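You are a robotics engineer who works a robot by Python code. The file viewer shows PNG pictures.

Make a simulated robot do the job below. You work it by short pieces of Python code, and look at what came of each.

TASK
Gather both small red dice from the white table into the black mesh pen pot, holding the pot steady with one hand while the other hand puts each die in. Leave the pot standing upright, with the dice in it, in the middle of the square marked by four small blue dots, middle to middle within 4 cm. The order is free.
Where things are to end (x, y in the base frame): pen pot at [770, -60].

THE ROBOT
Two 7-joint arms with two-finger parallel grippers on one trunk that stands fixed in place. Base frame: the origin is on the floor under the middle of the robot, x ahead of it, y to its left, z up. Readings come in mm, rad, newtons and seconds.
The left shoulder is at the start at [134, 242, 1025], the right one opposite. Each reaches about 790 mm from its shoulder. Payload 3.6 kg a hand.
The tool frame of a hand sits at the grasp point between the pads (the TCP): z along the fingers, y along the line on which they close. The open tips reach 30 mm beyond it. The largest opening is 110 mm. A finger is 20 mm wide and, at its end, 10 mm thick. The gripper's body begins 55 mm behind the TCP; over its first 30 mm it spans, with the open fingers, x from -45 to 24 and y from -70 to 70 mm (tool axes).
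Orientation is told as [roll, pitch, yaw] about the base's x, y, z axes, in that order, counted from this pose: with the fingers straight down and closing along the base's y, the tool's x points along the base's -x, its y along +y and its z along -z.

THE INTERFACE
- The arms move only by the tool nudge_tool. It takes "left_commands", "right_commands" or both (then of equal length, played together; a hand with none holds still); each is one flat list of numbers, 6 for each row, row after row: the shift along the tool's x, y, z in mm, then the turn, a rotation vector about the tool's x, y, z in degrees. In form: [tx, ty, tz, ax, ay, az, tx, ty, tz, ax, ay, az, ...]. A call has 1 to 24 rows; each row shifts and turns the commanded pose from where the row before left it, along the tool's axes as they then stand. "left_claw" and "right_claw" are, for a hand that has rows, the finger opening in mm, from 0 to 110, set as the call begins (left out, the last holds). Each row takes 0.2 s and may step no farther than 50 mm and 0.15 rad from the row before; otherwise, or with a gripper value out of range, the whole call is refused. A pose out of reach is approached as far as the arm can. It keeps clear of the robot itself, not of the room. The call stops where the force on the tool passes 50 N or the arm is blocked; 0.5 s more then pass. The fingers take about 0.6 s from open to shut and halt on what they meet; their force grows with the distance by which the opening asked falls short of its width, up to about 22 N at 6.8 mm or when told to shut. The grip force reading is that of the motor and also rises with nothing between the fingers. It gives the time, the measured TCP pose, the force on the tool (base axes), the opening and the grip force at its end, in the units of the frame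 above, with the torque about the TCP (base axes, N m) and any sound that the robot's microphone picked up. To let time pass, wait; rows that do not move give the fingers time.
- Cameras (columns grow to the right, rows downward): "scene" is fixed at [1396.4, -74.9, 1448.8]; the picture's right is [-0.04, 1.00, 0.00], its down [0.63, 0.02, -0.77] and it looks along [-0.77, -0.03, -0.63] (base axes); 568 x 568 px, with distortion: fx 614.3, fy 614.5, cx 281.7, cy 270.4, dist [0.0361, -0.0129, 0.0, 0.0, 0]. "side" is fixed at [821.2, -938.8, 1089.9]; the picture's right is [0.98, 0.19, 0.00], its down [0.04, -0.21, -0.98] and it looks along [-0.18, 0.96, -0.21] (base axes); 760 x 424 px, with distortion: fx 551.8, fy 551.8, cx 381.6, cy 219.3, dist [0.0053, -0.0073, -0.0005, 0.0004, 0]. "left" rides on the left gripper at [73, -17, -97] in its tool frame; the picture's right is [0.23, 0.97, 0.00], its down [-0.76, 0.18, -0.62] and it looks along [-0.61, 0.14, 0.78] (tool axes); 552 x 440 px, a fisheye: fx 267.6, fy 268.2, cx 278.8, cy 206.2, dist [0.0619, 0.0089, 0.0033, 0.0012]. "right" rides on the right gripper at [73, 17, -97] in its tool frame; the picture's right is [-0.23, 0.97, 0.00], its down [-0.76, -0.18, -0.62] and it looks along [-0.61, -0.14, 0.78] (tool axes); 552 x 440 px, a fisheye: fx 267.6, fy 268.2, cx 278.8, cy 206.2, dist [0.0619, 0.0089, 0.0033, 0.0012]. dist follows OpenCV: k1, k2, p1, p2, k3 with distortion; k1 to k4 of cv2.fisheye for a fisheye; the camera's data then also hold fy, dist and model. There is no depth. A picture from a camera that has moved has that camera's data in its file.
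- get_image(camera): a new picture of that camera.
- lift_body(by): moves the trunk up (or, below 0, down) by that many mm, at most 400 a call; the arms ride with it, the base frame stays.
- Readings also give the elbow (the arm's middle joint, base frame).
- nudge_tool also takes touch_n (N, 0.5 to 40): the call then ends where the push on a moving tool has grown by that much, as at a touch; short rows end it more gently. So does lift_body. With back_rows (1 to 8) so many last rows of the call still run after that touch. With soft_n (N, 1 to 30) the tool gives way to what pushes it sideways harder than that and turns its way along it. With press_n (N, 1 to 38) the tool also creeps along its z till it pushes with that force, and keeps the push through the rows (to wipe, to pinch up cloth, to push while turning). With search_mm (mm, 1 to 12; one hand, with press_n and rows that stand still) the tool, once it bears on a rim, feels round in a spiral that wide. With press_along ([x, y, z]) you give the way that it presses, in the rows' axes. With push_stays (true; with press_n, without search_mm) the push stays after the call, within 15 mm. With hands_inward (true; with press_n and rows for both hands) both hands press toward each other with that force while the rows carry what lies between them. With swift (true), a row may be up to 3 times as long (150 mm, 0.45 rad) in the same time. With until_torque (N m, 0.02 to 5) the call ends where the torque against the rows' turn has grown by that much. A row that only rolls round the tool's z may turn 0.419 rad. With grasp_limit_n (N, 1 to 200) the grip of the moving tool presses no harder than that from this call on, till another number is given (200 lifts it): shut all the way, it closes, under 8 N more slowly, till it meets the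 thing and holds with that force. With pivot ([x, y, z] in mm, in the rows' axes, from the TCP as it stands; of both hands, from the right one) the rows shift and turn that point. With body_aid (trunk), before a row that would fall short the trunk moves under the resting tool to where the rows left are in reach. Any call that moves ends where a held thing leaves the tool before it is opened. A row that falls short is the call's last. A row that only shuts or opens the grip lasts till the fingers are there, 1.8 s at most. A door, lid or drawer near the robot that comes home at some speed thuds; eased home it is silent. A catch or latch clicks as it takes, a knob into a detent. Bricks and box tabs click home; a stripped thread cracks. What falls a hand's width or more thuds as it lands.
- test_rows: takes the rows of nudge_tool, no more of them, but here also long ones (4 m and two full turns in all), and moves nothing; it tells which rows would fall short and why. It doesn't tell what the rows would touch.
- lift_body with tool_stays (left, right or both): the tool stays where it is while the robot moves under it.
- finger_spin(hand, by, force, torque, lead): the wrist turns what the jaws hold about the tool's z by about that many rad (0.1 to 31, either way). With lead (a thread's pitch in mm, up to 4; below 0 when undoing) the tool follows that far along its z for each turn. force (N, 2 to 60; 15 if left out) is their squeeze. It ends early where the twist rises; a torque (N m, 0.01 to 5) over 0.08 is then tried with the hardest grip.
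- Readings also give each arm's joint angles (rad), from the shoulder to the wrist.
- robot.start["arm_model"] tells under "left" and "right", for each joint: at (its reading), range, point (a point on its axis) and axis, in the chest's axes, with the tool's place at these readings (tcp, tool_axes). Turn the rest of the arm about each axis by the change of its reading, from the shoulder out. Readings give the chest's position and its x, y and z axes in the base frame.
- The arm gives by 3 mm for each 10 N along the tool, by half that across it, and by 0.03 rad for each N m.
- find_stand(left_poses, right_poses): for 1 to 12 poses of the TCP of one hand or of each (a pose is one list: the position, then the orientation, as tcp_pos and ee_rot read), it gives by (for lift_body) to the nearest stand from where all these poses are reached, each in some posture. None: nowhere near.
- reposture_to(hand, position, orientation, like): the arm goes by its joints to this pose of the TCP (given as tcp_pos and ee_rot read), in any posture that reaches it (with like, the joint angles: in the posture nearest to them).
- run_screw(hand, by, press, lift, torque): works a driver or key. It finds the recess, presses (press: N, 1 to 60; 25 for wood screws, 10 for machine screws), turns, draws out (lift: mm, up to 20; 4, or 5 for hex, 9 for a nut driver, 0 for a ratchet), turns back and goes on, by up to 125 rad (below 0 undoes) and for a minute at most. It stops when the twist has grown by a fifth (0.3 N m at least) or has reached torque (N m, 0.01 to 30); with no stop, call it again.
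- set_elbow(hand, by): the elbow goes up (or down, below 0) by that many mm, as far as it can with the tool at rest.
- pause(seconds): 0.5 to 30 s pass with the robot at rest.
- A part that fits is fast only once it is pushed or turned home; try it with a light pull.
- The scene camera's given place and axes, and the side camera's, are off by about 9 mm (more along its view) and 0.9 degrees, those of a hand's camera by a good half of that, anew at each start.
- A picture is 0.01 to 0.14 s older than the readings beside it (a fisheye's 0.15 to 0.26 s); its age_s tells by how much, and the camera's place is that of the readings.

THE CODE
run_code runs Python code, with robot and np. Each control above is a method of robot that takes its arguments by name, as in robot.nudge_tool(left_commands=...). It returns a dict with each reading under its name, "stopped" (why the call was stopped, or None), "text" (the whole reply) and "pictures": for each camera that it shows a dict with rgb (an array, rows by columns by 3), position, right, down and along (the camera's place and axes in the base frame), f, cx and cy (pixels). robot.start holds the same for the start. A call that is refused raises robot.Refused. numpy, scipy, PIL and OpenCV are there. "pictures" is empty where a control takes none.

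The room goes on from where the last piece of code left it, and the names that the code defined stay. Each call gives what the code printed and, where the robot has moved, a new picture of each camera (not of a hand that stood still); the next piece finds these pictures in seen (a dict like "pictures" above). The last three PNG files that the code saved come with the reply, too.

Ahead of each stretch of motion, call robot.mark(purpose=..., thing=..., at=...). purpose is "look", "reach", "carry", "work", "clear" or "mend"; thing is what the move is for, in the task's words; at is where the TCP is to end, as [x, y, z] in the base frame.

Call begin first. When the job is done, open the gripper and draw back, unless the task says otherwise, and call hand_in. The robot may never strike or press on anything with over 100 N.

Request:
begin()

```text
The code runs in /workdir/runs/start0.
time_s: 0.0
left_tcp_pos: [407.7, 54.3, 1084.1]
left_ee_rot: [-0.003, 0.002, 0.003]
left_force: [0.7, -0.2, 1.2]
left_ft_torque: [-0.04, 0.0, 0.01]
left_gripper_width: 110.0
left_grip_force: 0.0
left_joint angles: [2.496, 0.391, -1.407, 1.822, -1.712, 2.224, -2.381]
left_elbow: [379.1, 331.6, 1196.8]
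right_tcp_pos: [343.9, -227.7, 1058.6]
right_ee_rot: [0.0, 0.001, -0.001]
right_force: [-0.6, -0.1, -0.3]
right_ft_torque: [0.0, 0.03, -0.03]
right_gripper_width: 110.0
right_grip_force: 0.3
right_joint angles: [2.375, 0.977, -1.178, 2.271, -1.817, 2.531, -2.649]
right_elbow: [300.3, -486.5, 1124.3]
trunk travel left (down, up): [-144.0, 619.0]
chest position: [114.6, 0.1, 1031.4]
chest axes: [[0.9473, -0.0002, -0.3205], [0.0002, 1.0, 0.0001], [0.3205, -0.0002, 0.9473]]
at 0 s; pictures: scene, right, left, side
```

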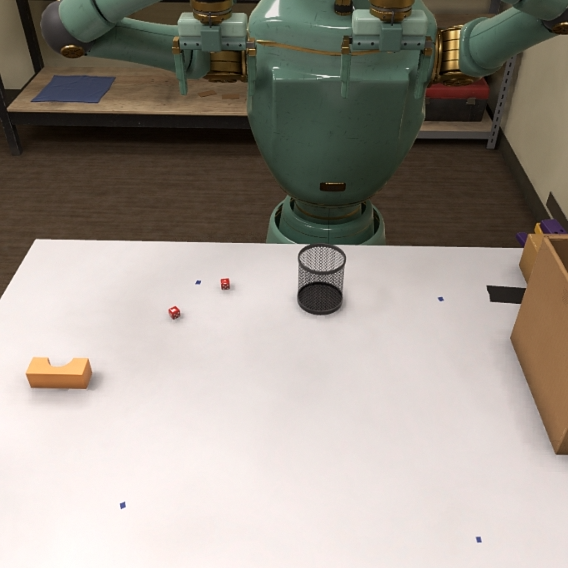

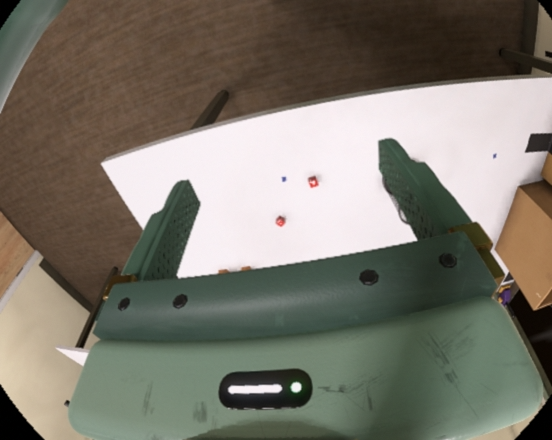

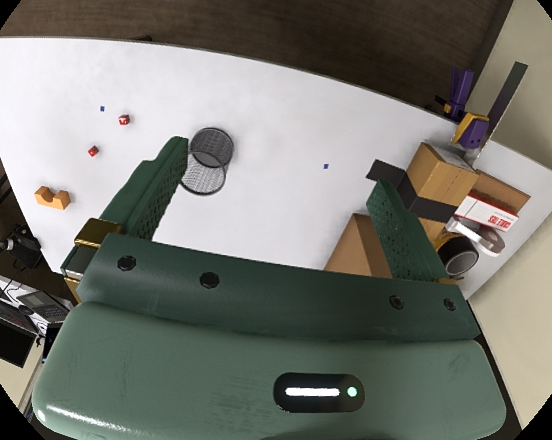

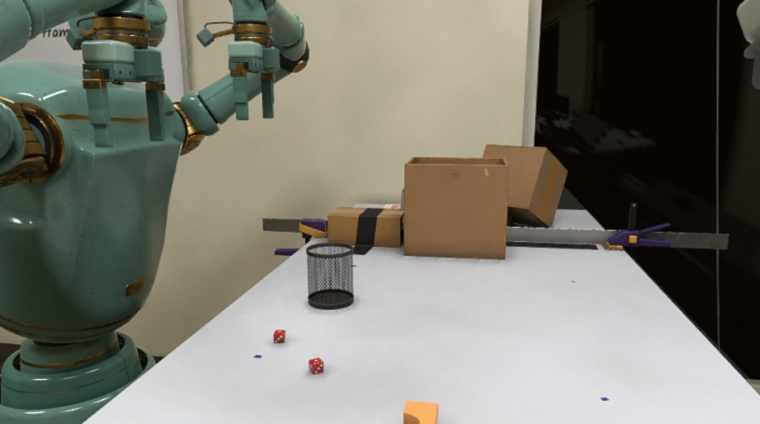

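```python
import cv2
from PIL import Image
S=robot.start
print(S.keys())
P=S['pictures']
for k,v in P.items():
    print(k,{a:(b if a!='rgb' else b.shape) for a,b in v.items()})
print(S['arm_model'])
def crop(pic,box,s,name):
    im=Image.fromarray(pic['rgb']).crop(box)
    im=im.resize((im.width*s,im.height*s),Image.BICUBIC); im.save(name)
crop(P['scene'],(150,230,370,340),5,'a.png')
crop(P['side'],(230,220,390,390),6,'b.png')
crop(P['left'],(70,90,250,210),6,'c.png')
```

```text
dict_keys(['stopped', 'text', 'time_s', 'left_tcp_pos', 'left_ee_rot', 'left_force', 'left_ft_torque', 'left_gripper_width', 'left_grip_force', 'left_joint angles', 'left_elbow', 'right_tcp_pos', 'right_ee_rot', 'right_force', 'right_ft_torque', 'right_gripper_width', 'right_grip_force', 'right_joint angles', 'right_elbow', 'trunk travel left (down, up)', 'chest position', 'chest axes', 'pictures', 'arm_model'])
scene {'position': array([1396.4,  -74.9, 1448.8]), 'right': array([-0.0371,  0.9993,  0.    ]), 'down': array([ 0.634 ,  0.0235, -0.773 ]), 'along': array([-0.7724, -0.0287, -0.6344]), 'f': 614.3, 'cx': 281.7, 'cy': 270.4, 'fy': 614.5, 'dist': array([ 0.0361, -0.0129,  0.    ,  0.    ,  0.    ]), 'model': 'radial', 'age_s': 0.033, 'rgb': (568, 568, 3)}
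right {'position': array([ 268.7, -209.2, 1155.9]), 'right': array([ 2.281e-01,  9.737e-01, -5.000e-04]), 'down': array([ 0.7619, -0.1781,  0.6227]), 'along': array([ 0.6063, -0.1424, -0.7824]), 'f': 267.6, 'cx': 278.8, 'cy': 206.2, 'fy': 268.2, 'dist': array([0.0619, 0.0089, 0.0033, 0.0012]), 'model': 'fisheye', 'age_s': 0.161, 'rgb': (440, 552, 3)}
left {'position': array([ 334.4,   38.8, 1181.6]), 'right': array([-2.304e-01,  9.732e-01, -1.000e-04]), 'down': array([0.7621, 0.1805, 0.6218]), 'along': array([ 0.605 ,  0.1432, -0.7832]), 'f': 267.6, 'cx': 278.8, 'cy': 206.2, 'fy': 268.2, 'dist': array([0.0619, 0.0089, 0.0033, 0.0012]), 'model': 'fisheye', 'age_s': 0.227, 'rgb': (440, 552, 3)}
side {'position': array([ 821.2, -938.8, 1089.9]), 'right': array([0.9825, 0.1862, 0.    ]), 'down': array([ 0.04  , -0.2111, -0.9766]), 'along': array([-0.1819,  0.9596, -0.2148]), 'f': 551.8, 'cx': 381.6, 'cy': 219.3, 'fy': 551.8, 'dist': array([ 0.0053, -0.0073, -0.0005,  0.0004,  0.    ]), 'model': 'radial', 'age_s': 0.055, 'rgb': (424, 760, 3)}
{'left': {'at': [2.496, 0.39008, -1.40586, 1.8223, -1.71164, 2.22355, -2.38098], 'range': [[-1.15192, 2.96706], [-0.40143, 2.56563], [-2.56563, 2.56563], [0.03491, 2.51327], [-2.86234, 2.86234], [-2.86234, 2.86234], [-3.00197, 3.00197]], 'point': [[19.3, 173.8, 0.1], [19.3, 241.8, 0.1], [71.3, 277.4, 69.3], [195.5, 333.9, 242.3], [207.6, 247.9, 284.7], [198.4, 56.3, 324.3], [216.0, 56.2, 272.1]], 'axis': [[0.0, -1.0, 0.0001], [-0.7991, 0.0001, 0.6012], [-0.556, -0.3804, -0.739], [0.8258, -0.1518, -0.5432], [0.0469, 0.9782, -0.2021], [0.4049, 0.629, 0.6636], [-0.3197, 0.0013, 0.9475]], 'slides': [False, False, False, False, False, False, False], 'tcp': [259.1, 56.0, 144.2], 'tool_axes': [[-0.9475, -0.0019, -0.3197], [-0.0014, 1.0, -0.0018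], [0.3197, -0.0013, -0.9475]]}, 'right': {'at': [2.37487, 0.97791, -1.1781, 2.27102, -1.81671, 2.53055, -2.64976], 'range': [[-1.15192, 2.96706], [-0.40143, 2.56563], [-2.56563, 2.56563], [0.03491, 2.51327], [-2.86234, 2.86234], [-2.86234, 2.86234], [-3.00197, 3.00197]], 'point': [[19.3, -173.6, 0.1], [19.3, -241.6, 0.1], [55.5, -319.2, 37.8], [147.6, -485.3, 149.6], [156.0, -408.5, 207.6], [145.4, -226.5, 279.2], [163.0, -226.5, 227.1]], 'axis': [[0.0, -1.0, 0.0001], [0.7207, -0.0001, -0.6933], [0.3873, -0.8293, 0.4027], [-0.8858, -0.2137, 0.4118], [-0.0542, 0.9292, 0.3656], [-0.2274, 0.7631, -0.605], [0.3201, -0.0003, -0.9474]], 'slides': [False, False, False, False, False, False, False], 'tcp': [206.2, -226.5, 99.2], 'tool_axes': [[-0.9474, -0.0002, -0.3201], [-0.0001, 1.0, -0.0003], [0.3201, -0.0003, -0.9474]]}}
at 0 s; pictures: a.png, b.png, c.png
```

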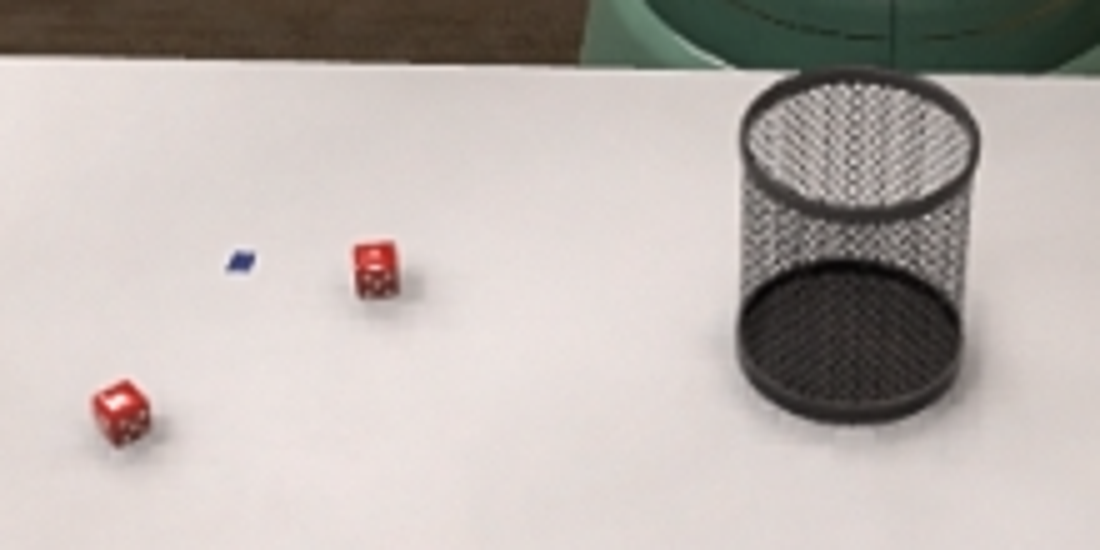

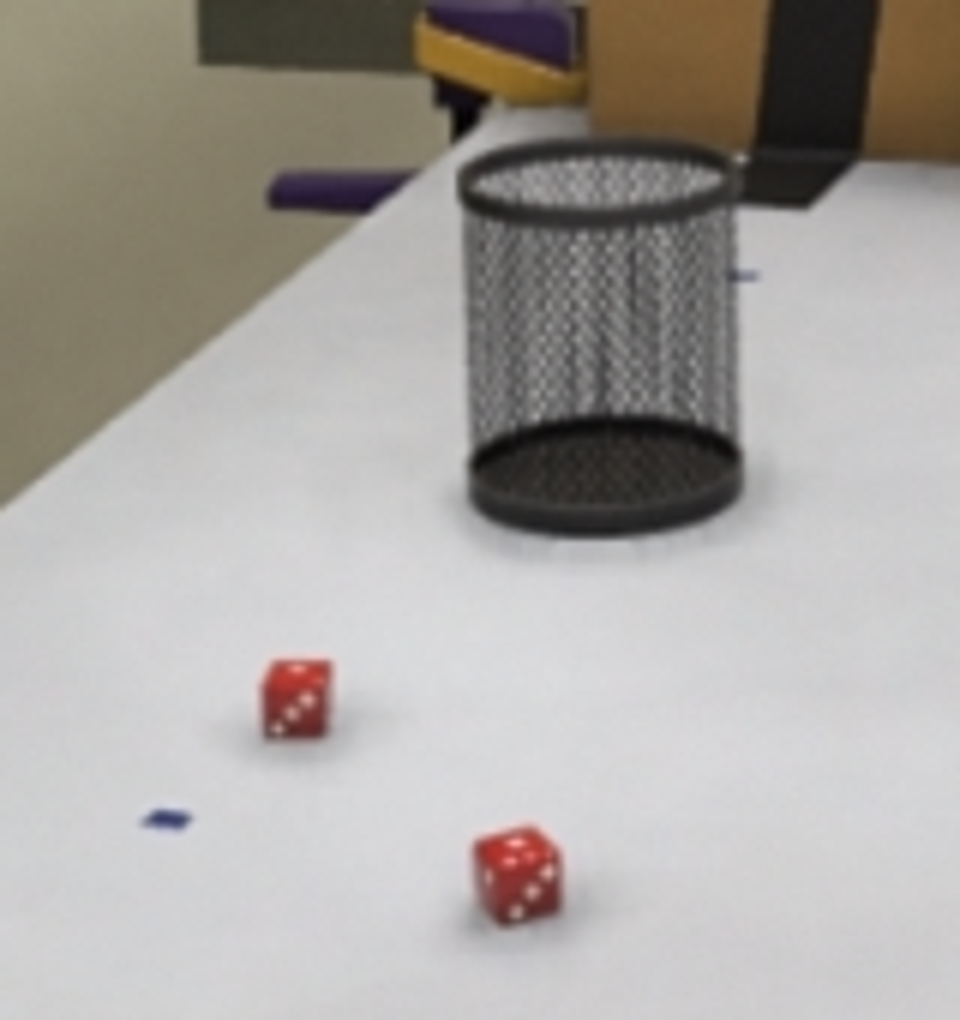

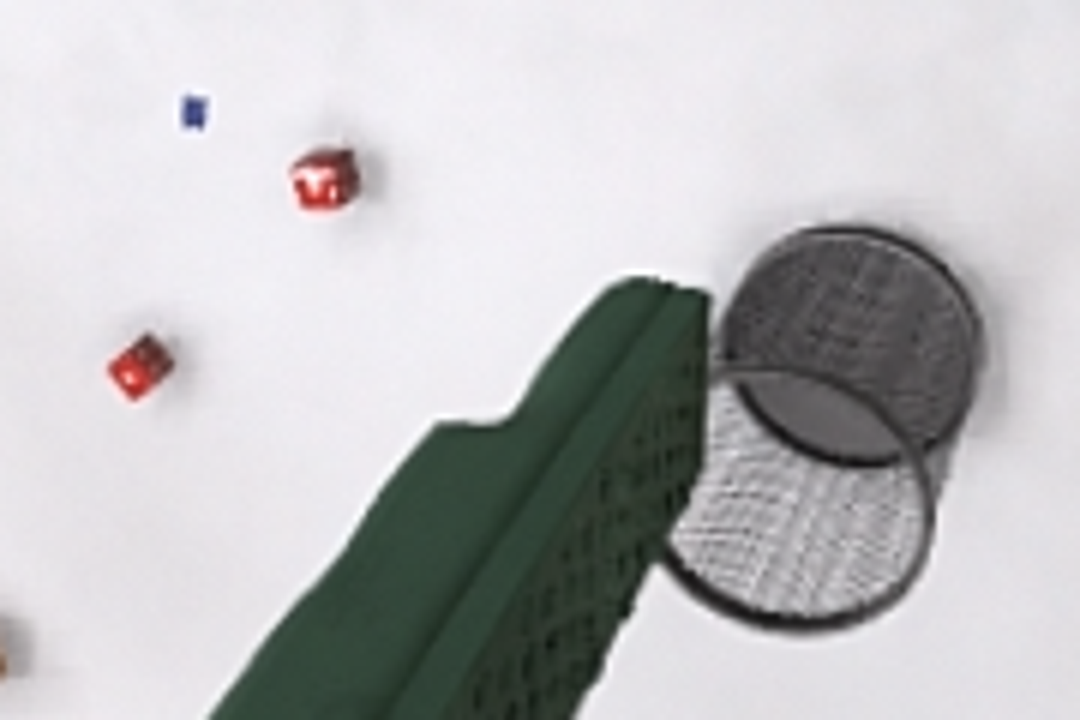

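```python
from scipy.spatial.transform import Rotation as Rot
from scipy.optimize import least_squares
np.set_printoptions(precision=3,suppress=True,linewidth=160)
def Kof(p): return np.array([[p['f'],0,p['cx']],[0,p['fy'],p['cy']],[0,0,1.]])
def Rof(p): return np.array([p['right'],p['down'],p['along']],float)
def ray(p,uv):
    a=np.array(uv,float).reshape(1,1,2)
    if p['model']=='fisheye': n=cv2.fisheye.undistortPoints(a,Kof(p),np.array(p['dist'],float))
    else: n=cv2.undistortPoints(a,Kof(p),np.array(p['dist'],float))
    d=Rof(p).T@np.array([*n.ravel(),1.]); return np.array(p['position'],float),d/np.linalg.norm(d)
def proj(p,X):
    X=np.atleast_2d(np.array(X,float)); c=(X-p['position'])@Rof(p).T
    if p['model']=='fisheye':
        r=np.hypot(c[:,0],c[:,1])+1e-9; th=np.arctan2(r,c[:,2]); k=p['dist']
        td=th*(1+k[0]*th**2+k[1]*th**4+k[2]*th**6+k[3]*th**8)
        return np.c_[p['f']*td*c[:,0]/r+p['cx'],p['fy']*td*c[:,1]/r+p['cy']]
    x=c[:,0]/c[:,2];y=c[:,1]/c[:,2];k1,k2,p1,p2,k3=p['dist'];r2=x*x+y*y
    s=1+k1*r2+k2*r2**2+k3*r2**3
    xd=x*s+2*p1*x*y+p2*(r2+2*x*x);yd=y*s+p1*(r2+2*y*y)+2*p2*x*y
    return np.c_[p['f']*xd+p['cx'],p['fy']*yd+p['cy']]
def tri(rs):
    A=np.zeros((3,3));b=np.zeros(3)
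    for o,d in rs:
        M=np.eye(3)-np.outer(d,d);A+=M;b+=M@o
    X=np.linalg.solve(A,b)
    return X,[round(float(np.linalg.norm(np.cross(X-o,d))),1) for o,d in rs]
def onz(p,uv,z):
    o,d=ray(p,uv);return o+d*(z-o[2])/d[2]
def blobs(p,kind,amin=3):
    im=p['rgb'].astype(float);r,g,b=im[...,0],im[...,1],im[...,2]
    m=((r-g>45)&(r-b>45)&(abs(g-b)<25)) if kind=='red' else ((b-r>22)&(b-g>18))
    if kind=='red': m=cv2.morphologyEx(m.astype(np.uint8),cv2.MORPH_CLOSE,np.ones((5,5)))
    n,l,st,c=cv2.connectedComponentsWithStats(m.astype(np.uint8))
    return [(c[i].round(1),st[i].tolist()) for i in range(1,n) if st[i,4]>=amin]
for k in P:
    print(k)
    for kind in('red','blue'):
        for b in blobs(P[k],kind): print('  ',kind,b)
crop(P['right'],(260,150,430,250),6,'a.png')
```

```text
scene
   red (array([456.7,  90.7]), [427, 84, 61, 14, 629])
   red (array([224.5, 282.2]), [220, 278, 10, 10, 82])
   red (array([173.6, 311.1]), [168, 306, 12, 12, 101])
   blue (array([72.5, 92.1]), [34, 77, 71, 25, 947])
   blue (array([56.2, 78.6]), [54, 78, 5, 2, 8])
   blue (array([93.2, 79.6]), [92, 79, 3, 2, 5])
   blue (array([97. , 79.7]), [96, 79, 3, 3, 6])
   blue (array([58.2, 81.8]), [57, 81, 3, 3, 5])
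   blue (array([69. , 83.4]), [68, 83, 3, 2, 5])
   blue (array([65.3, 84.3]), [65, 84, 2, 2, 3])
   blue (array([197.8, 282.1]), [196, 281, 5, 3, 12])
   blue (array([440.5, 298.5]), [439, 297, 4, 4, 14])
   blue (array([122.2, 505. ]), [120, 502, 6, 7, 30])
   blue (array([478.2, 539.2]), [476, 537, 5, 6, 22])
right
   red (array([313. , 182.3]), [309, 177, 10, 11, 86])
   red (array([280. , 221.7]), [276, 217, 9, 10, 71])
   blue (array([494.2, 155.8]), [493, 155, 3, 3, 6])
   blue (array([283.5, 178.8]), [282, 177, 4, 5, 18])
   blue (array([506.1, 295.7]), [505, 293, 3, 6, 15])
left
   red (array([122.9, 120.2]), [119, 116, 9, 9, 70])
   red (array([ 92. , 151.8]), [88, 148, 9, 9, 59])
   red (array([491.9, 203.5]), [467, 192, 51, 25, 259])
   red (array([461.3, 216. ]), [454, 213, 17, 7, 25])
   red (array([495.7, 221.9]), [472, 215, 39, 13, 199])
   blue (array([101.9, 108.4]), [100, 106, 5, 6, 27])
   blue (array([325.6, 166. ]), [324, 164, 5, 5, 21])
   blue (array([ 43.9, 358.4]), [43, 357, 3, 4, 9])
   blue (array([ 28.5, 415.2]), [27, 413, 4, 5, 13])
side
   red (array([393.6, 206.8]), [392, 206, 5, 3, 12])
   red (array([279. , 335.1]), [274, 330, 11, 12, 113])
   red (array([315.9, 364.5]), [309, 358, 14, 14, 163])
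   blue (array([257.5, 356. ]), [255, 355, 6, 3, 18])
   blue (array([604.1, 398.6]), [601, 397, 7, 4, 25])
at 0 s; pictures: a.png
```

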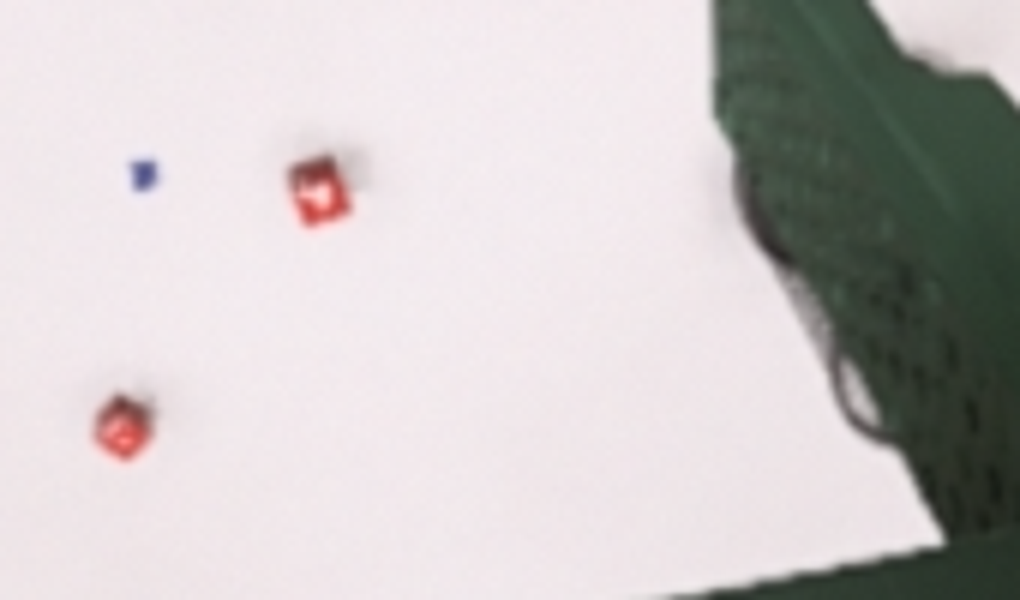

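```python
obs={
'd1':{'scene':(150+376/5-.5,230+270/5-.5),'side':(230+296/6-.5,220+699/6-.5),'left':(70+325/6-.5,90+179/6-.5),'right':(260+320/6-.5,150+191/6-.5)},
'd2':{'scene':(150+122/5-.5,230+413/5-.5),'side':(230+518/6-.5,220+875/6-.5),'left':(70+141/6-.5,90+368/6-.5),'right':(260+124/6-.5,150+427/6-.5)},
'bA':{'scene':(197.8,282.0),'side':(257.4,356.),'left':(101.9,108.3),'right':(283.5,178.7)},
'bB':{'scene':(440.5,298.5),'left':(325.6,166),'right':(494.2,155.6),'side':(230+742/6-.5,220+275/6-.5)},
'bC':{'scene':(122.2,505),'side':(604.1,398.6)},
'bD':{'scene':(478.2,539.2),'side':(572.5,281.2)},
'top':{'scene':(150+860/5-.5,230+142/5-.5),'side':(230+599/6-.5,220+181/6-.5)},
}
for n,o in obs.items(): print(n,*tri([ray(P[c],uv) for c,uv in o.items()]))
def adj(p,x):
    q=dict(p);R=Rot.from_rotvec(x[3:]).as_matrix()
    q['position']=p['position']+x[:3]
    for a in('right','down','along'): q[a]=R@p[a]
    return q
cams=['scene','side','left','right'];names=list(obs)
def res(x):
    r=[]
    for i,c in enumerate(cams):
        k=1 if i<2 else .55
        r+=list(x[6*i:6*i+3]/(6*k))+list(x[6*i+3:6*i+6]/(np.radians(.55)*k))
        q=adj(P[c],x[6*i:6*i+6])
        for j,n in enumerate(names):
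            if c in obs[n]: r+=list((proj(q,x[24+3*j:27+3*j])[0]-obs[n][c])/(.4 if n!='top' else .8))
    Z=x[-1]
    for j,n in enumerate(names):
        if n[0]=='b': r.append((x[26+3*j]-Z)/.3)
        if n[0]=='d': r.append((x[26+3*j]-Z-8)/.7)
    return np.array(r)
x0=np.r_[np.zeros(24),np.concatenate([tri([ray(P[c],uv) for c,uv in obs[n].items()])[0] for n in names]),750]
sol=least_squares(res,x0,x_scale='jac');x=sol.x
print(sol.cost,x[-1])
sd=np.sqrt(np.diag(np.linalg.inv(sol.jac.T@sol.jac)))
for i,c in enumerate(cams): print(c,x[6*i:6*i+3],np.degrees(x[6*i+3:6*i+6]))
for j,n in enumerate(names): print(n,x[24+3*j:27+3*j],sd[24+3*j:27+3*j])
Q={c:adj(P[c],x[6*i:6*i+6]) for i,c in enumerate(cams)}
```

```text
d1 [ 543.804 -210.817  734.635] [15.5, 18.4, 1.1, 6.5]
d2 [ 624.411 -290.079  735.735] [14.9, 16.5, 0.6, 6.3]
bA [ 531.382 -263.207  726.015] [15.6, 18.3, 0.9, 6.3]
bB [562.6   181.335 728.988] [16.8, 6.1, 6.6, 17.3]
bC [ 981.432 -288.463  727.137] [8.0, 8.0]
bD [1007.095  151.116  729.932] [10.8, 10.8]
top [566.363 -37.137 816.966] [15.8, 15.8]
9.367554492208505 736.5403706206753
scene [ 5.68   0.052 10.892] [-0.203  1.022 -0.198]
side [ 1.496 11.848 -5.867] [ 0.115  0.101 -0.527]
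left [ 0.091 -3.113 -0.651] [-0.294  0.008 -0.034]
right [-2.262 -0.486 -0.869] [ 0.064  0.149 -0.021]
d1 [ 540.136 -210.253  744.552] [2.49  2.608 3.315]
d2 [ 620.125 -289.604  744.586] [2.563 2.683 3.311]
bA [ 527.723 -261.922  736.536] [2.504 2.662 3.318]
bB [561.083 178.799 736.514] [2.766 3.337 3.323]
bC [ 976.4   -294.794  736.535] [3.101 2.808 3.309]
bD [1006.6    148.304  736.565] [3.442 3.278 3.327]
top [570.472 -37.197 830.09 ] [2.879 3.04  3.314]
at 0 s; pictures: none, as the robot has not moved
```

```python
ZT=x[-1]
def circ(c,r,z,n=90):
    t=np.linspace(0,2*np.pi,n);return np.c_[c[0]+r*np.cos(t),c[1]+r*np.sin(t),np.full(n,z)]
def overlay(p,box,s,curves,name=None):
    im=Image.fromarray(p['rgb']).crop(box);im=np.array(im.resize((im.width*s,im.height*s),Image.BICUBIC))
    for C in curves:
        uv=(proj(p,C)+.5-np.array(box[:2]))*s
        cv2.polylines(im,[np.round(uv).astype(np.int32)],False,(0,255,0),1,cv2.LINE_AA)
    if name: Image.fromarray(im).save(name)
    return im
def cube(c,yaw,a=16):
    R=Rot.from_euler('z',yaw).as_matrix();h=a/2
    sq=np.array([[h,h],[h,-h],[-h,-h],[-h,h],[h,h]])
    L=[np.c_[sq,np.full(5,z)] for z in(h,-h)]+[np.array([[*s,h],[*s,-h]]) for s in sq[:4]]
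    return [l@R.T+c for l in L]
# silhouette extremes
ext=[('scene','top','umin',150+740/5),('scene','top','umax',150+981/5),('scene','top','vmin',230+66/5),('scene','bot','umin',150+736/5),('scene','bot','umax',150+966/5),('scene','bot','vmax',230+424/5),
('side','top','umin',230+457/6),('side','top','umax',230+742/6),('side','top','vmin',220+136/6),('side','bot','umin',230+468/6),('side','bot','umax',230+746/6),('side','bot','vmax',220+537/6),
('left','bot','vmin',90+223/6),('left','top','vmax',90+634/6),('left','top','umax',70+937/6),('left','bot','umax',70+985/6)]
def r2(y):
    r=[]
    for c,w,e,v in ext:
        uv=proj(Q[c],circ(y[:2],y[2] if w=='top' else y[3],ZT+(y[4] if w=='top' else 1),360))+.5
        r.append({'umin':uv[:,0].min(),'umax':uv[:,0].max(),'vmin':uv[:,1].min(),'vmax':uv[:,1].max()}[e]-v)
    return r
s2=least_squares(r2,[570,-37,40,40,98]);print(s2.x,s2.fun)
y=s2.x
d1=x[24:27].copy();d2=x[27:30].copy()
cv=[circ(y[:2],y[2],ZT+y[4]),circ(y[:2],y[3],ZT)]+cube(d1,np.radians(4))+cube(d2,np.radians(35))
overlay(Q['scene'],(150,230,370,340),6,cv,'a.png');overlay(Q['side'],(230,220,390,390),6,cv,'b.png');overlay(Q['right'],(260,160,340,240),12,cv,'c.png')
for uv in [(511,338),(556,453)]: print('box',onz(Q['scene'],uv,ZT))
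for uv in [(404,255),(505,259)]: print('box',onz(Q['side'],uv,ZT))
print('boxtop',tri([ray(Q['scene'],(546,236)),ray(Q['side'],(405,163))]))
for uv in [(30,388),(87,389)]: print('block',onz(Q['scene'],uv,ZT))
for uv in [(35,239),(520,247)]: print('edge',onz(Q['scene'],uv,ZT))
```

```text
[570.585 -37.101  40.822  40.691  95.854] [-0.017  0.135 -0.022  0.166 -0.226  0.257 -0.096 -0.086  0.256 -0.192 -0.158 -0.075  0.177  0.247 -0.298  0.387]
box [657.481 277.818 736.54 ]
box [879.652 280.899 736.54 ]
box [657.486 276.506 736.54 ]
box [883.02 283.25 736.54]
boxtop (array([658.449, 280.312, 945.171]), [1.4, 1.4])
block [ 788.311 -480.936  736.54 ]
block [ 788.06  -394.048  736.54 ]
edge [ 401.397 -609.454  736.54 ]
edge [399.914 361.096 736.54 ]
at 0 s; pictures: a.png, b.png, c.png
```

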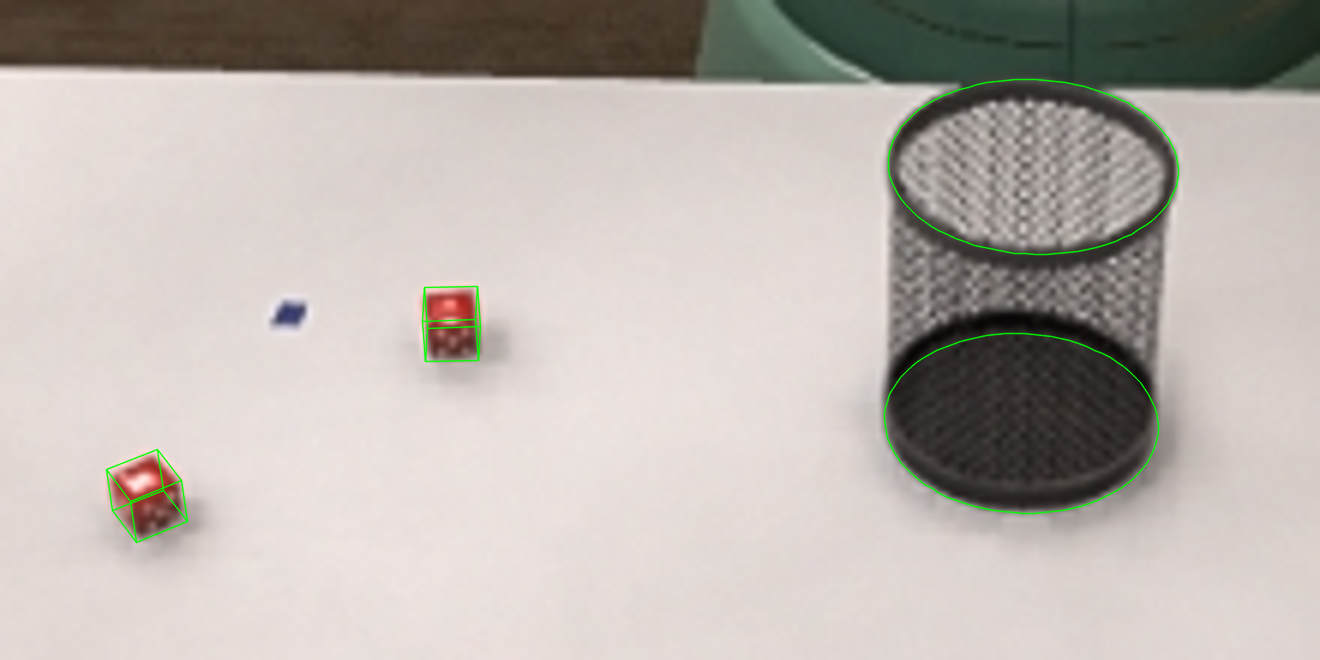

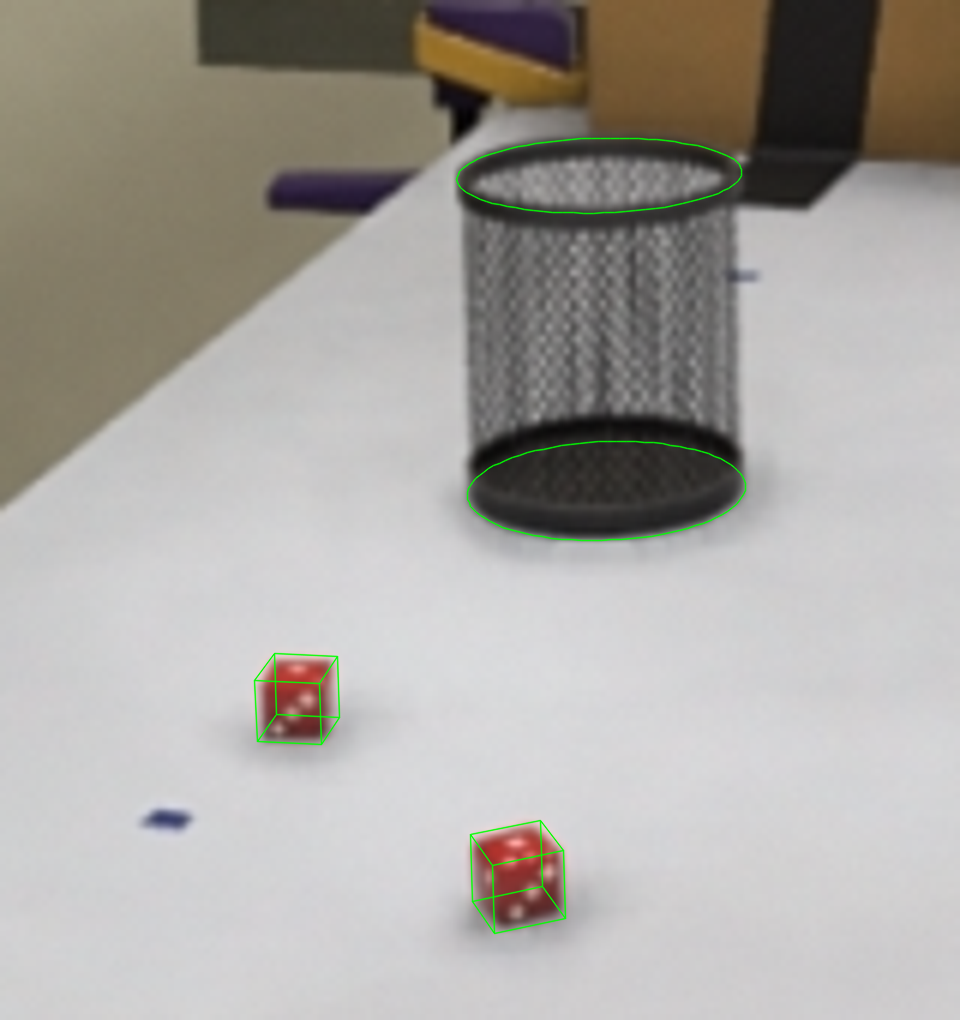

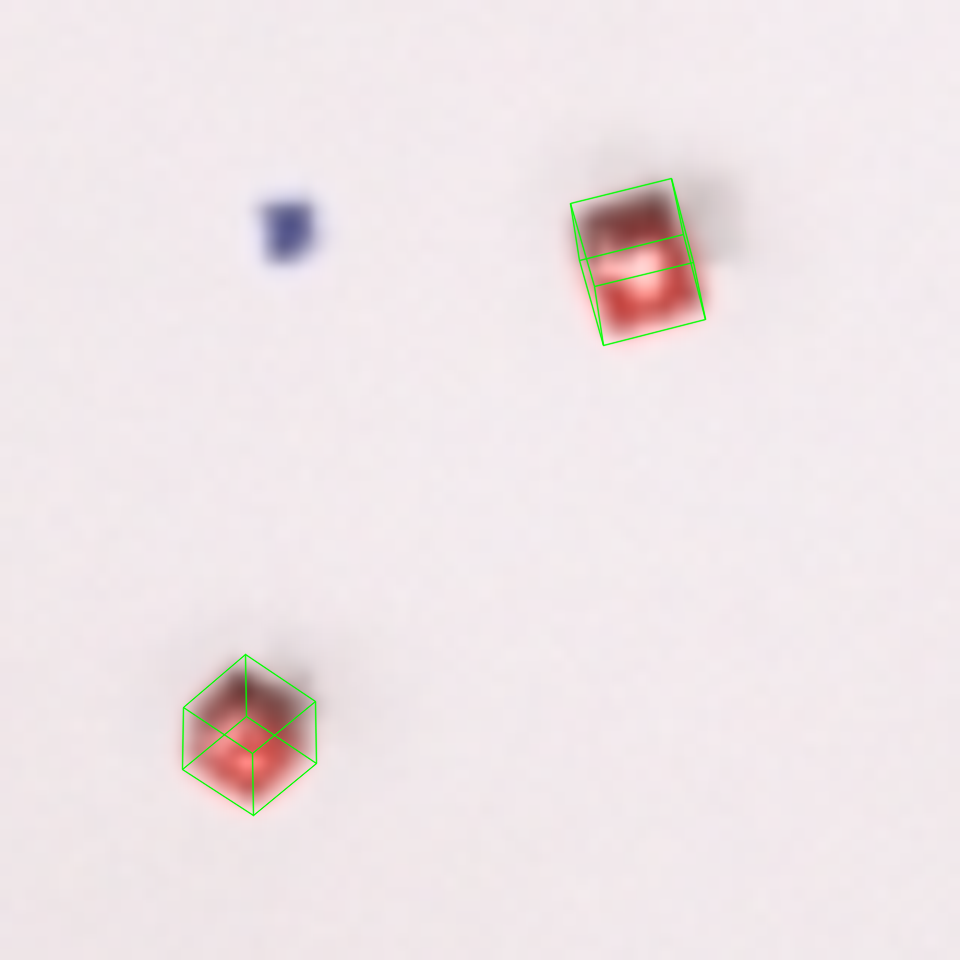

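```python
R0=np.diag([-1.,1,-1])
def Rrpy(r): return Rot.from_euler('xyz',r).as_matrix()@R0
def rpy(R): return Rot.from_matrix(R@R0.T).as_euler('xyz')
def grid(p,box,s,T,R,plane,name,rng=(-100,101),zr=(-220,41)):
    im=Image.fromarray(p['rgb']).crop(box);im=np.array(im.resize((im.width*s,im.height*s),Image.BICUBIC))
    for a in range(rng[0],rng[1],20):
        for z in range(zr[0],zr[1],20):
            v=np.array([a,0,z]) if plane=='x' else np.array([0,a,z])
            u=((proj(p,T+R@v)[0]+.5-np.array(box[:2]))*s).astype(int)
            cv2.circle(im,tuple(map(int,u)),2,(255,255,0),-1)
            if z==zr[1]-1: cv2.putText(im,str(a),(int(u[0])-12,int(u[1])+18),0,.45,(255,0,0),1)
            if a==rng[0]: cv2.putText(im,str(z),(int(u[0])-42,int(u[1])+4),0,.45,(255,0,0),1)
    Image.fromarray(im).save(name)
TR=np.array(S['right_tcp_pos']);RR=Rrpy(S['right_ee_rot']);TL=np.array(S['left_tcp_pos']);RL=Rrpy(S['left_ee_rot'])
grid(Q['side'],(180,0,310,135),8,TL,RL,'x','a.png')
grid(Q['scene'],(310,0,450,115),8,TL,RL,'y','b.png')
grid(Q['side'],(30,0,200,165),6,TR,RR,'x','c.png')
```

```text
at 0 s; pictures: a.png, b.png, c.png
```

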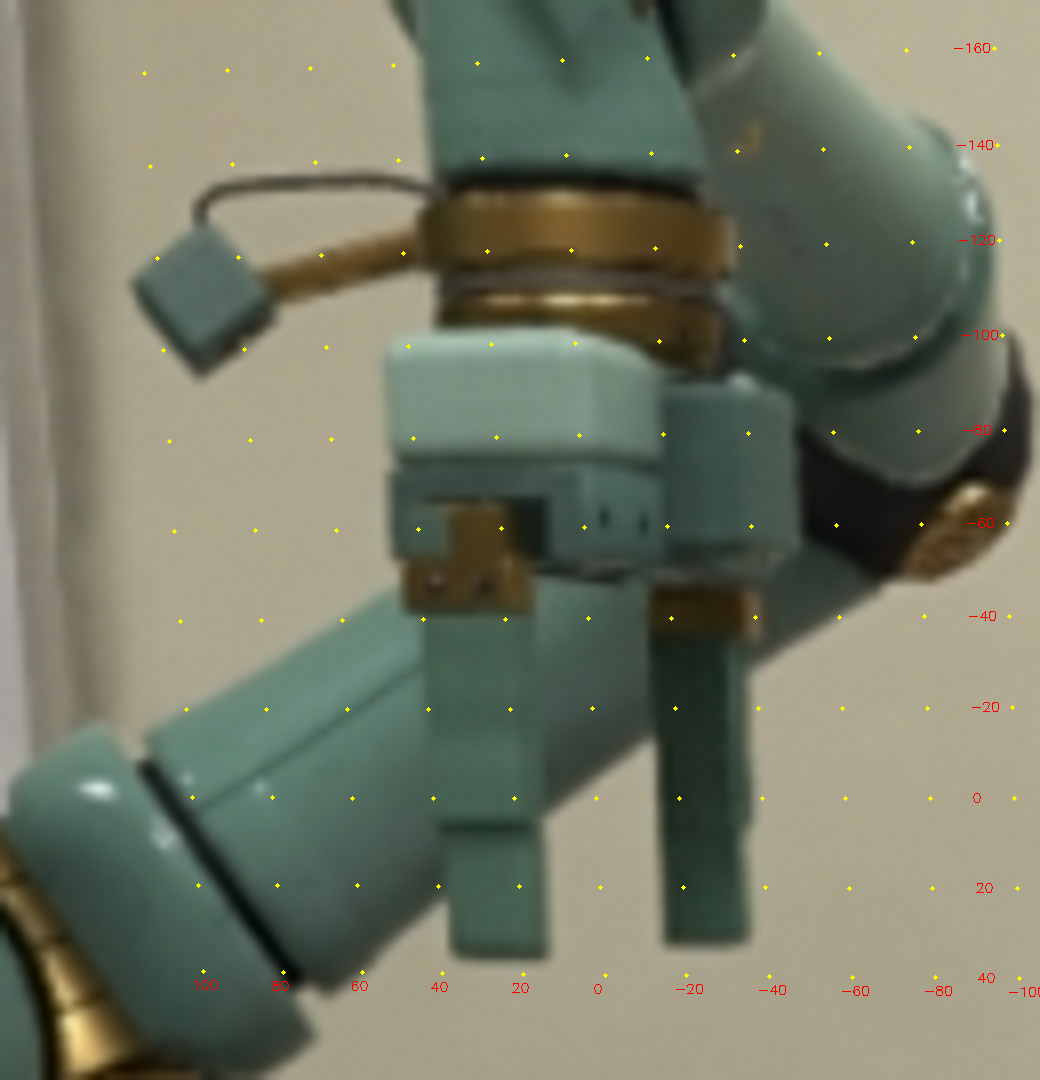

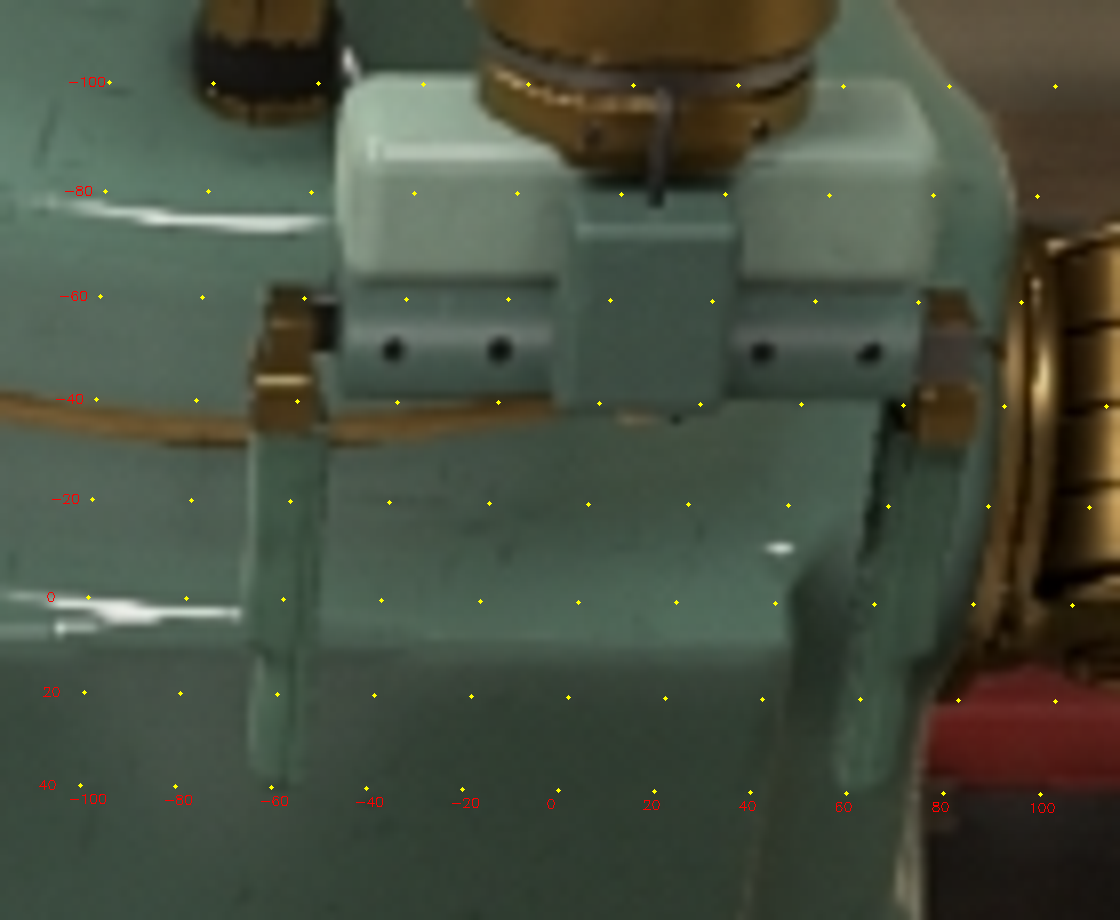

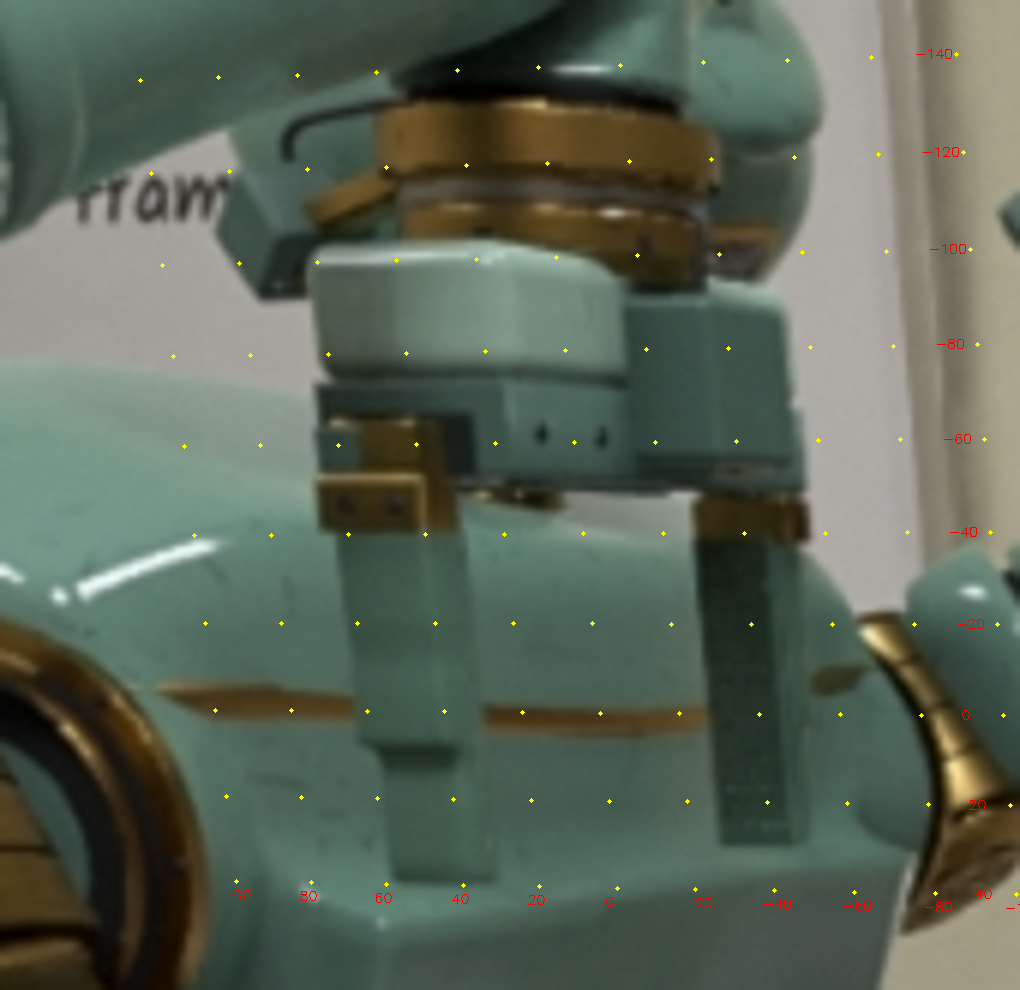

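```python
known=[('side',TL+RL@[0,-60,30],(180+499/8-.5,958/8-.5)),('side',TL+RL@[0,60,30],(180+706/8-.5,943/8-.5)),
('side',TR+RR@[0,-60,30],(30+441/6-.5,882/6-.5)),('side',TR+RR@[0,60,30],(30+762/6-.5,843/6-.5)),
('scene',TL+RL@[-9,-60,30],(310+273/8-.5,785/8-.5)),('scene',TL+RL@[-9,60,30],(310+864/8-.5,787/8-.5))]
def resB(x):
    r=list(res(x))
    for c,X,uv in known:
        i=cams.index(c);r+=list((proj(adj(P[c],x[6*i:6*i+6]),X)[0]-uv)/1.0)
    return np.array(r)
sol=least_squares(resB,x,x_scale='jac');x=sol.x
print(sol.cost,x[-1],sol.fun[-12:])
sd=np.sqrt(np.diag(np.linalg.inv(sol.jac.T@sol.jac)))
for i,c in enumerate(cams): print(c,x[6*i:6*i+3],np.degrees(x[6*i+3:6*i+6]))
for j,n in enumerate(names): print(n,x[24+3*j:27+3*j],sd[24+3*j:27+3*j])
Q={c:adj(P[c],x[6*i:6*i+6]) for i,c in enumerate(cams)};ZT=x[-1];d1=x[24:27].copy();d2=x[27:30].copy()
y=least_squares(r2,[570,-37,40,40,98]).x;print('pot',y)
AM=S['arm_model']
def fk(h,q,st=S,pts=False):
    m=AM[h];R=np.eye(3);t=np.zeros(3);J=[]
    C=np.array(st['chest axes']).T;c=np.array(st['chest position'])
    for i in range(7):
        p=np.array(m['point'][i]);a=np.array(m['axis'][i]);a=a/np.linalg.norm(a)
        J.append(C@(R@p+t)+c)
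        Ri=Rot.from_rotvec(a*(q[i]-m['at'][i])).as_matrix()
        t=t+R@(p-Ri@p);R=R@Ri
    T=C@(R@np.array(m['tcp'])+t)+c;A=C@R@np.array(m['tool_axes']).T
    return (T,A,np.array(J)) if pts else (T,A)
print(fk('left',S['left_joint angles'],pts=True))
def ik(h,T,R,q0,st=S,w=3.):
    rg=np.array(AM[h]['range']);q0=np.clip(q0,rg[:,0]+1e-3,rg[:,1]-1e-3)
    def f(q):
        t,A=fk(h,q,st);return np.r_[t-T,200*Rot.from_matrix(A@R.T).as_rotvec(),w*(q-q0)]
    s=least_squares(f,q0,bounds=(rg[:,0],rg[:,1]));return s.x,np.linalg.norm(s.fun[:6])
def side_R(psi,phi,up=True):
    psi,phi=np.radians([psi,phi]);z=np.array([np.cos(psi)*np.cos(phi),np.sin(psi)*np.cos(phi),-np.sin(phi)])
    xx=np.array([0,0,1.])-z*z[2];xx/=np.linalg.norm(xx)
    if not up: xx=-xx
    return np.c_[xx,np.cross(z,xx),z]
for up in(True,False):
    Rg=side_R(-50,15,up);Tg=np.array([y[0],y[1],ZT+45])-Rg[:,2]*100
    rv=Rot.from_matrix(Rg@RL.T).as_rotvec();print(up,np.degrees(np.linalg.norm(rv)))
    q=np.array(S['left_joint angles'])
    for s in np.linspace(0,1,11):
        q,e=ik('left',TL+(Tg-TL)*s,Rot.from_rotvec(rv*s).as_matrix()@RL,q);J=fk('left',q,pts=True)[2]
        print(round(s,1),q,round(e,1),J[3].round(),J[5].round())
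```

```text
11.465133256648258 741.21883387463 [-0.091 -0.188 -0.207 -0.249  0.22   0.244  0.164  0.092  0.469 -0.8   -0.459 -0.286]
scene [ 2.831  0.014 12.365] [-0.146  1.098 -0.172]
side [ 0.616 14.805 -2.399] [ 0.128  0.12  -0.469]
left [-0.48  -2.97   1.893] [-0.339 -0.036 -0.011]
right [-2.531 -0.428  1.366] [0.113 0.062 0.051]
d1 [ 539.167 -209.473  749.22 ] [1.411 1.428 1.425]
d2 [ 619.011 -288.501  749.203] [1.626 1.572 1.456]
bA [ 526.841 -260.958  741.211] [1.441 1.491 1.427]
bB [559.715 178.185 741.232] [1.604 1.807 1.424]
bC [ 974.333 -293.474  741.187] [2.515 2.085 1.451]
bD [1004.008  148.072  741.248] [2.346 2.2   1.469]
top [569.354 -37.098 834.621] [1.861 1.795 1.627]
pot [569.373 -36.914  40.706  40.545  95.593]
(array([ 406.623,   56.407, 1084.83 ]), array([[-1.   , -0.004, -0.001],
       [-0.004,  1.   , -0.001],
       [ 0.001, -0.001, -1.   ]]), array([[ 132.95 ,  173.896, 1025.326],
       [ 132.963,  241.896, 1025.333],
       [ 204.382,  277.552, 1074.205],
       [ 377.471,  334.183, 1198.233],
       [ 402.66 ,  248.206, 1234.485],
       [ 406.922,   56.599, 1274.893],
       [ 406.841,   56.531, 1219.803]]))
True 140.55689201060804
0.0 [ 2.492  0.385 -1.407  1.817 -1.713  2.22  -2.379] 0.0 [ 378.  333. 1198.] [ 408.   55. 1274.]
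0.1 [ 2.329  0.458 -1.328  1.882 -1.697  2.081 -2.102] 0.0 [ 395.  355. 1154.] [ 428.   81. 1244.]
0.2 [ 2.168  0.535 -1.255  1.956 -1.698  1.926 -1.846] 0.0 [ 403.  377. 1110.] [ 442.  109. 1210.]
0.3 [ 2.004  0.613 -1.19   2.034 -1.718  1.757 -1.606] 0.0 [ 401.  399. 1065.] [ 451.  135. 1172.]
0.4 [ 1.836  0.688 -1.133  2.112 -1.76   1.577 -1.378] 0.0 [ 391.  420. 1022.] [ 453.  158. 1130.]
0.5 [ 1.662  0.754 -1.083  2.184 -1.832  1.388 -1.152] 0.0 [374. 437. 982.] [ 450.  177. 1085.]
0.6 [ 1.477  0.804 -1.039  2.243 -1.944  1.198 -0.917] 0.0 [353. 449. 943.] [ 442.  191. 1039.]
0.7 [ 1.278  0.825 -0.989  2.285 -2.116  1.027 -0.666] 0.0 [329. 455. 905.] [431. 198. 992.]
0.8 [ 1.051  0.8   -0.914  2.302 -2.353  0.907 -0.412] 0.1 [302. 450. 862.] [418. 198. 946.]
0.9 [ 0.805  0.713 -0.807  2.293 -2.616  0.844 -0.203] 0.1 [266. 430. 813.] [403. 191. 902.]
1.0 [ 0.573  0.567 -0.694  2.254 -2.852  0.797 -0.058] 0.0 [222. 394. 766.] [389. 178. 861.]
False 88.16271119445416
0.0 [ 2.492  0.385 -1.407  1.817 -1.713  2.22  -2.379] 0.0 [ 378.  333. 1198.] [ 408.   55. 1274.]
0.1 [ 2.422  0.431 -1.379  1.95  -1.795  2.083 -2.317] 0.0 [ 386.  346. 1178.] [ 395.   65. 1245.]
0.2 [ 2.35   0.478 -1.37   2.08  -1.898  1.954 -2.263] 0.0 [ 391.  360. 1158.] [ 384.   76. 1213.]
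0.3 [ 2.276  0.527 -1.383  2.204 -2.027  1.828 -2.215] 0.0 [ 395.  374. 1136.] [ 374.   88. 1177.]
0.4 [ 2.196  0.578 -1.42   2.314 -2.19   1.707 -2.174] 0.0 [ 396.  388. 1111.] [ 367.  102. 1139.]
0.5 [ 2.106  0.631 -1.479  2.403 -2.39   1.587 -2.141] 0.0 [ 396.  403. 1084.] [ 362.  115. 1097.]
0.6 [ 1.999  0.686 -1.551  2.462 -2.624  1.466 -2.121] 0.0 [ 392.  417. 1053.] [ 361.  129. 1053.]
0.7 [ 1.944  0.737 -1.695  2.48  -2.862  1.279 -2.046] 0.5 [ 383.  430. 1034.] [ 363.  143. 1008.]
0.8 [ 1.37   0.803 -1.241  2.415 -2.862  1.18  -2.511] 17.8 [342. 447. 915.] [385. 166. 970.]
0.9 [ 0.781  0.661 -0.784  2.343 -2.862  1.033 -3.002] 14.9 [265. 417. 802.] [390. 180. 912.]
1.0 [ 0.696  0.677 -0.829  2.241 -2.862  0.694 -3.002] 6.0 [244. 421. 793.] [395. 183. 861.]
at 0 s; pictures: none, as the robot has not moved
```

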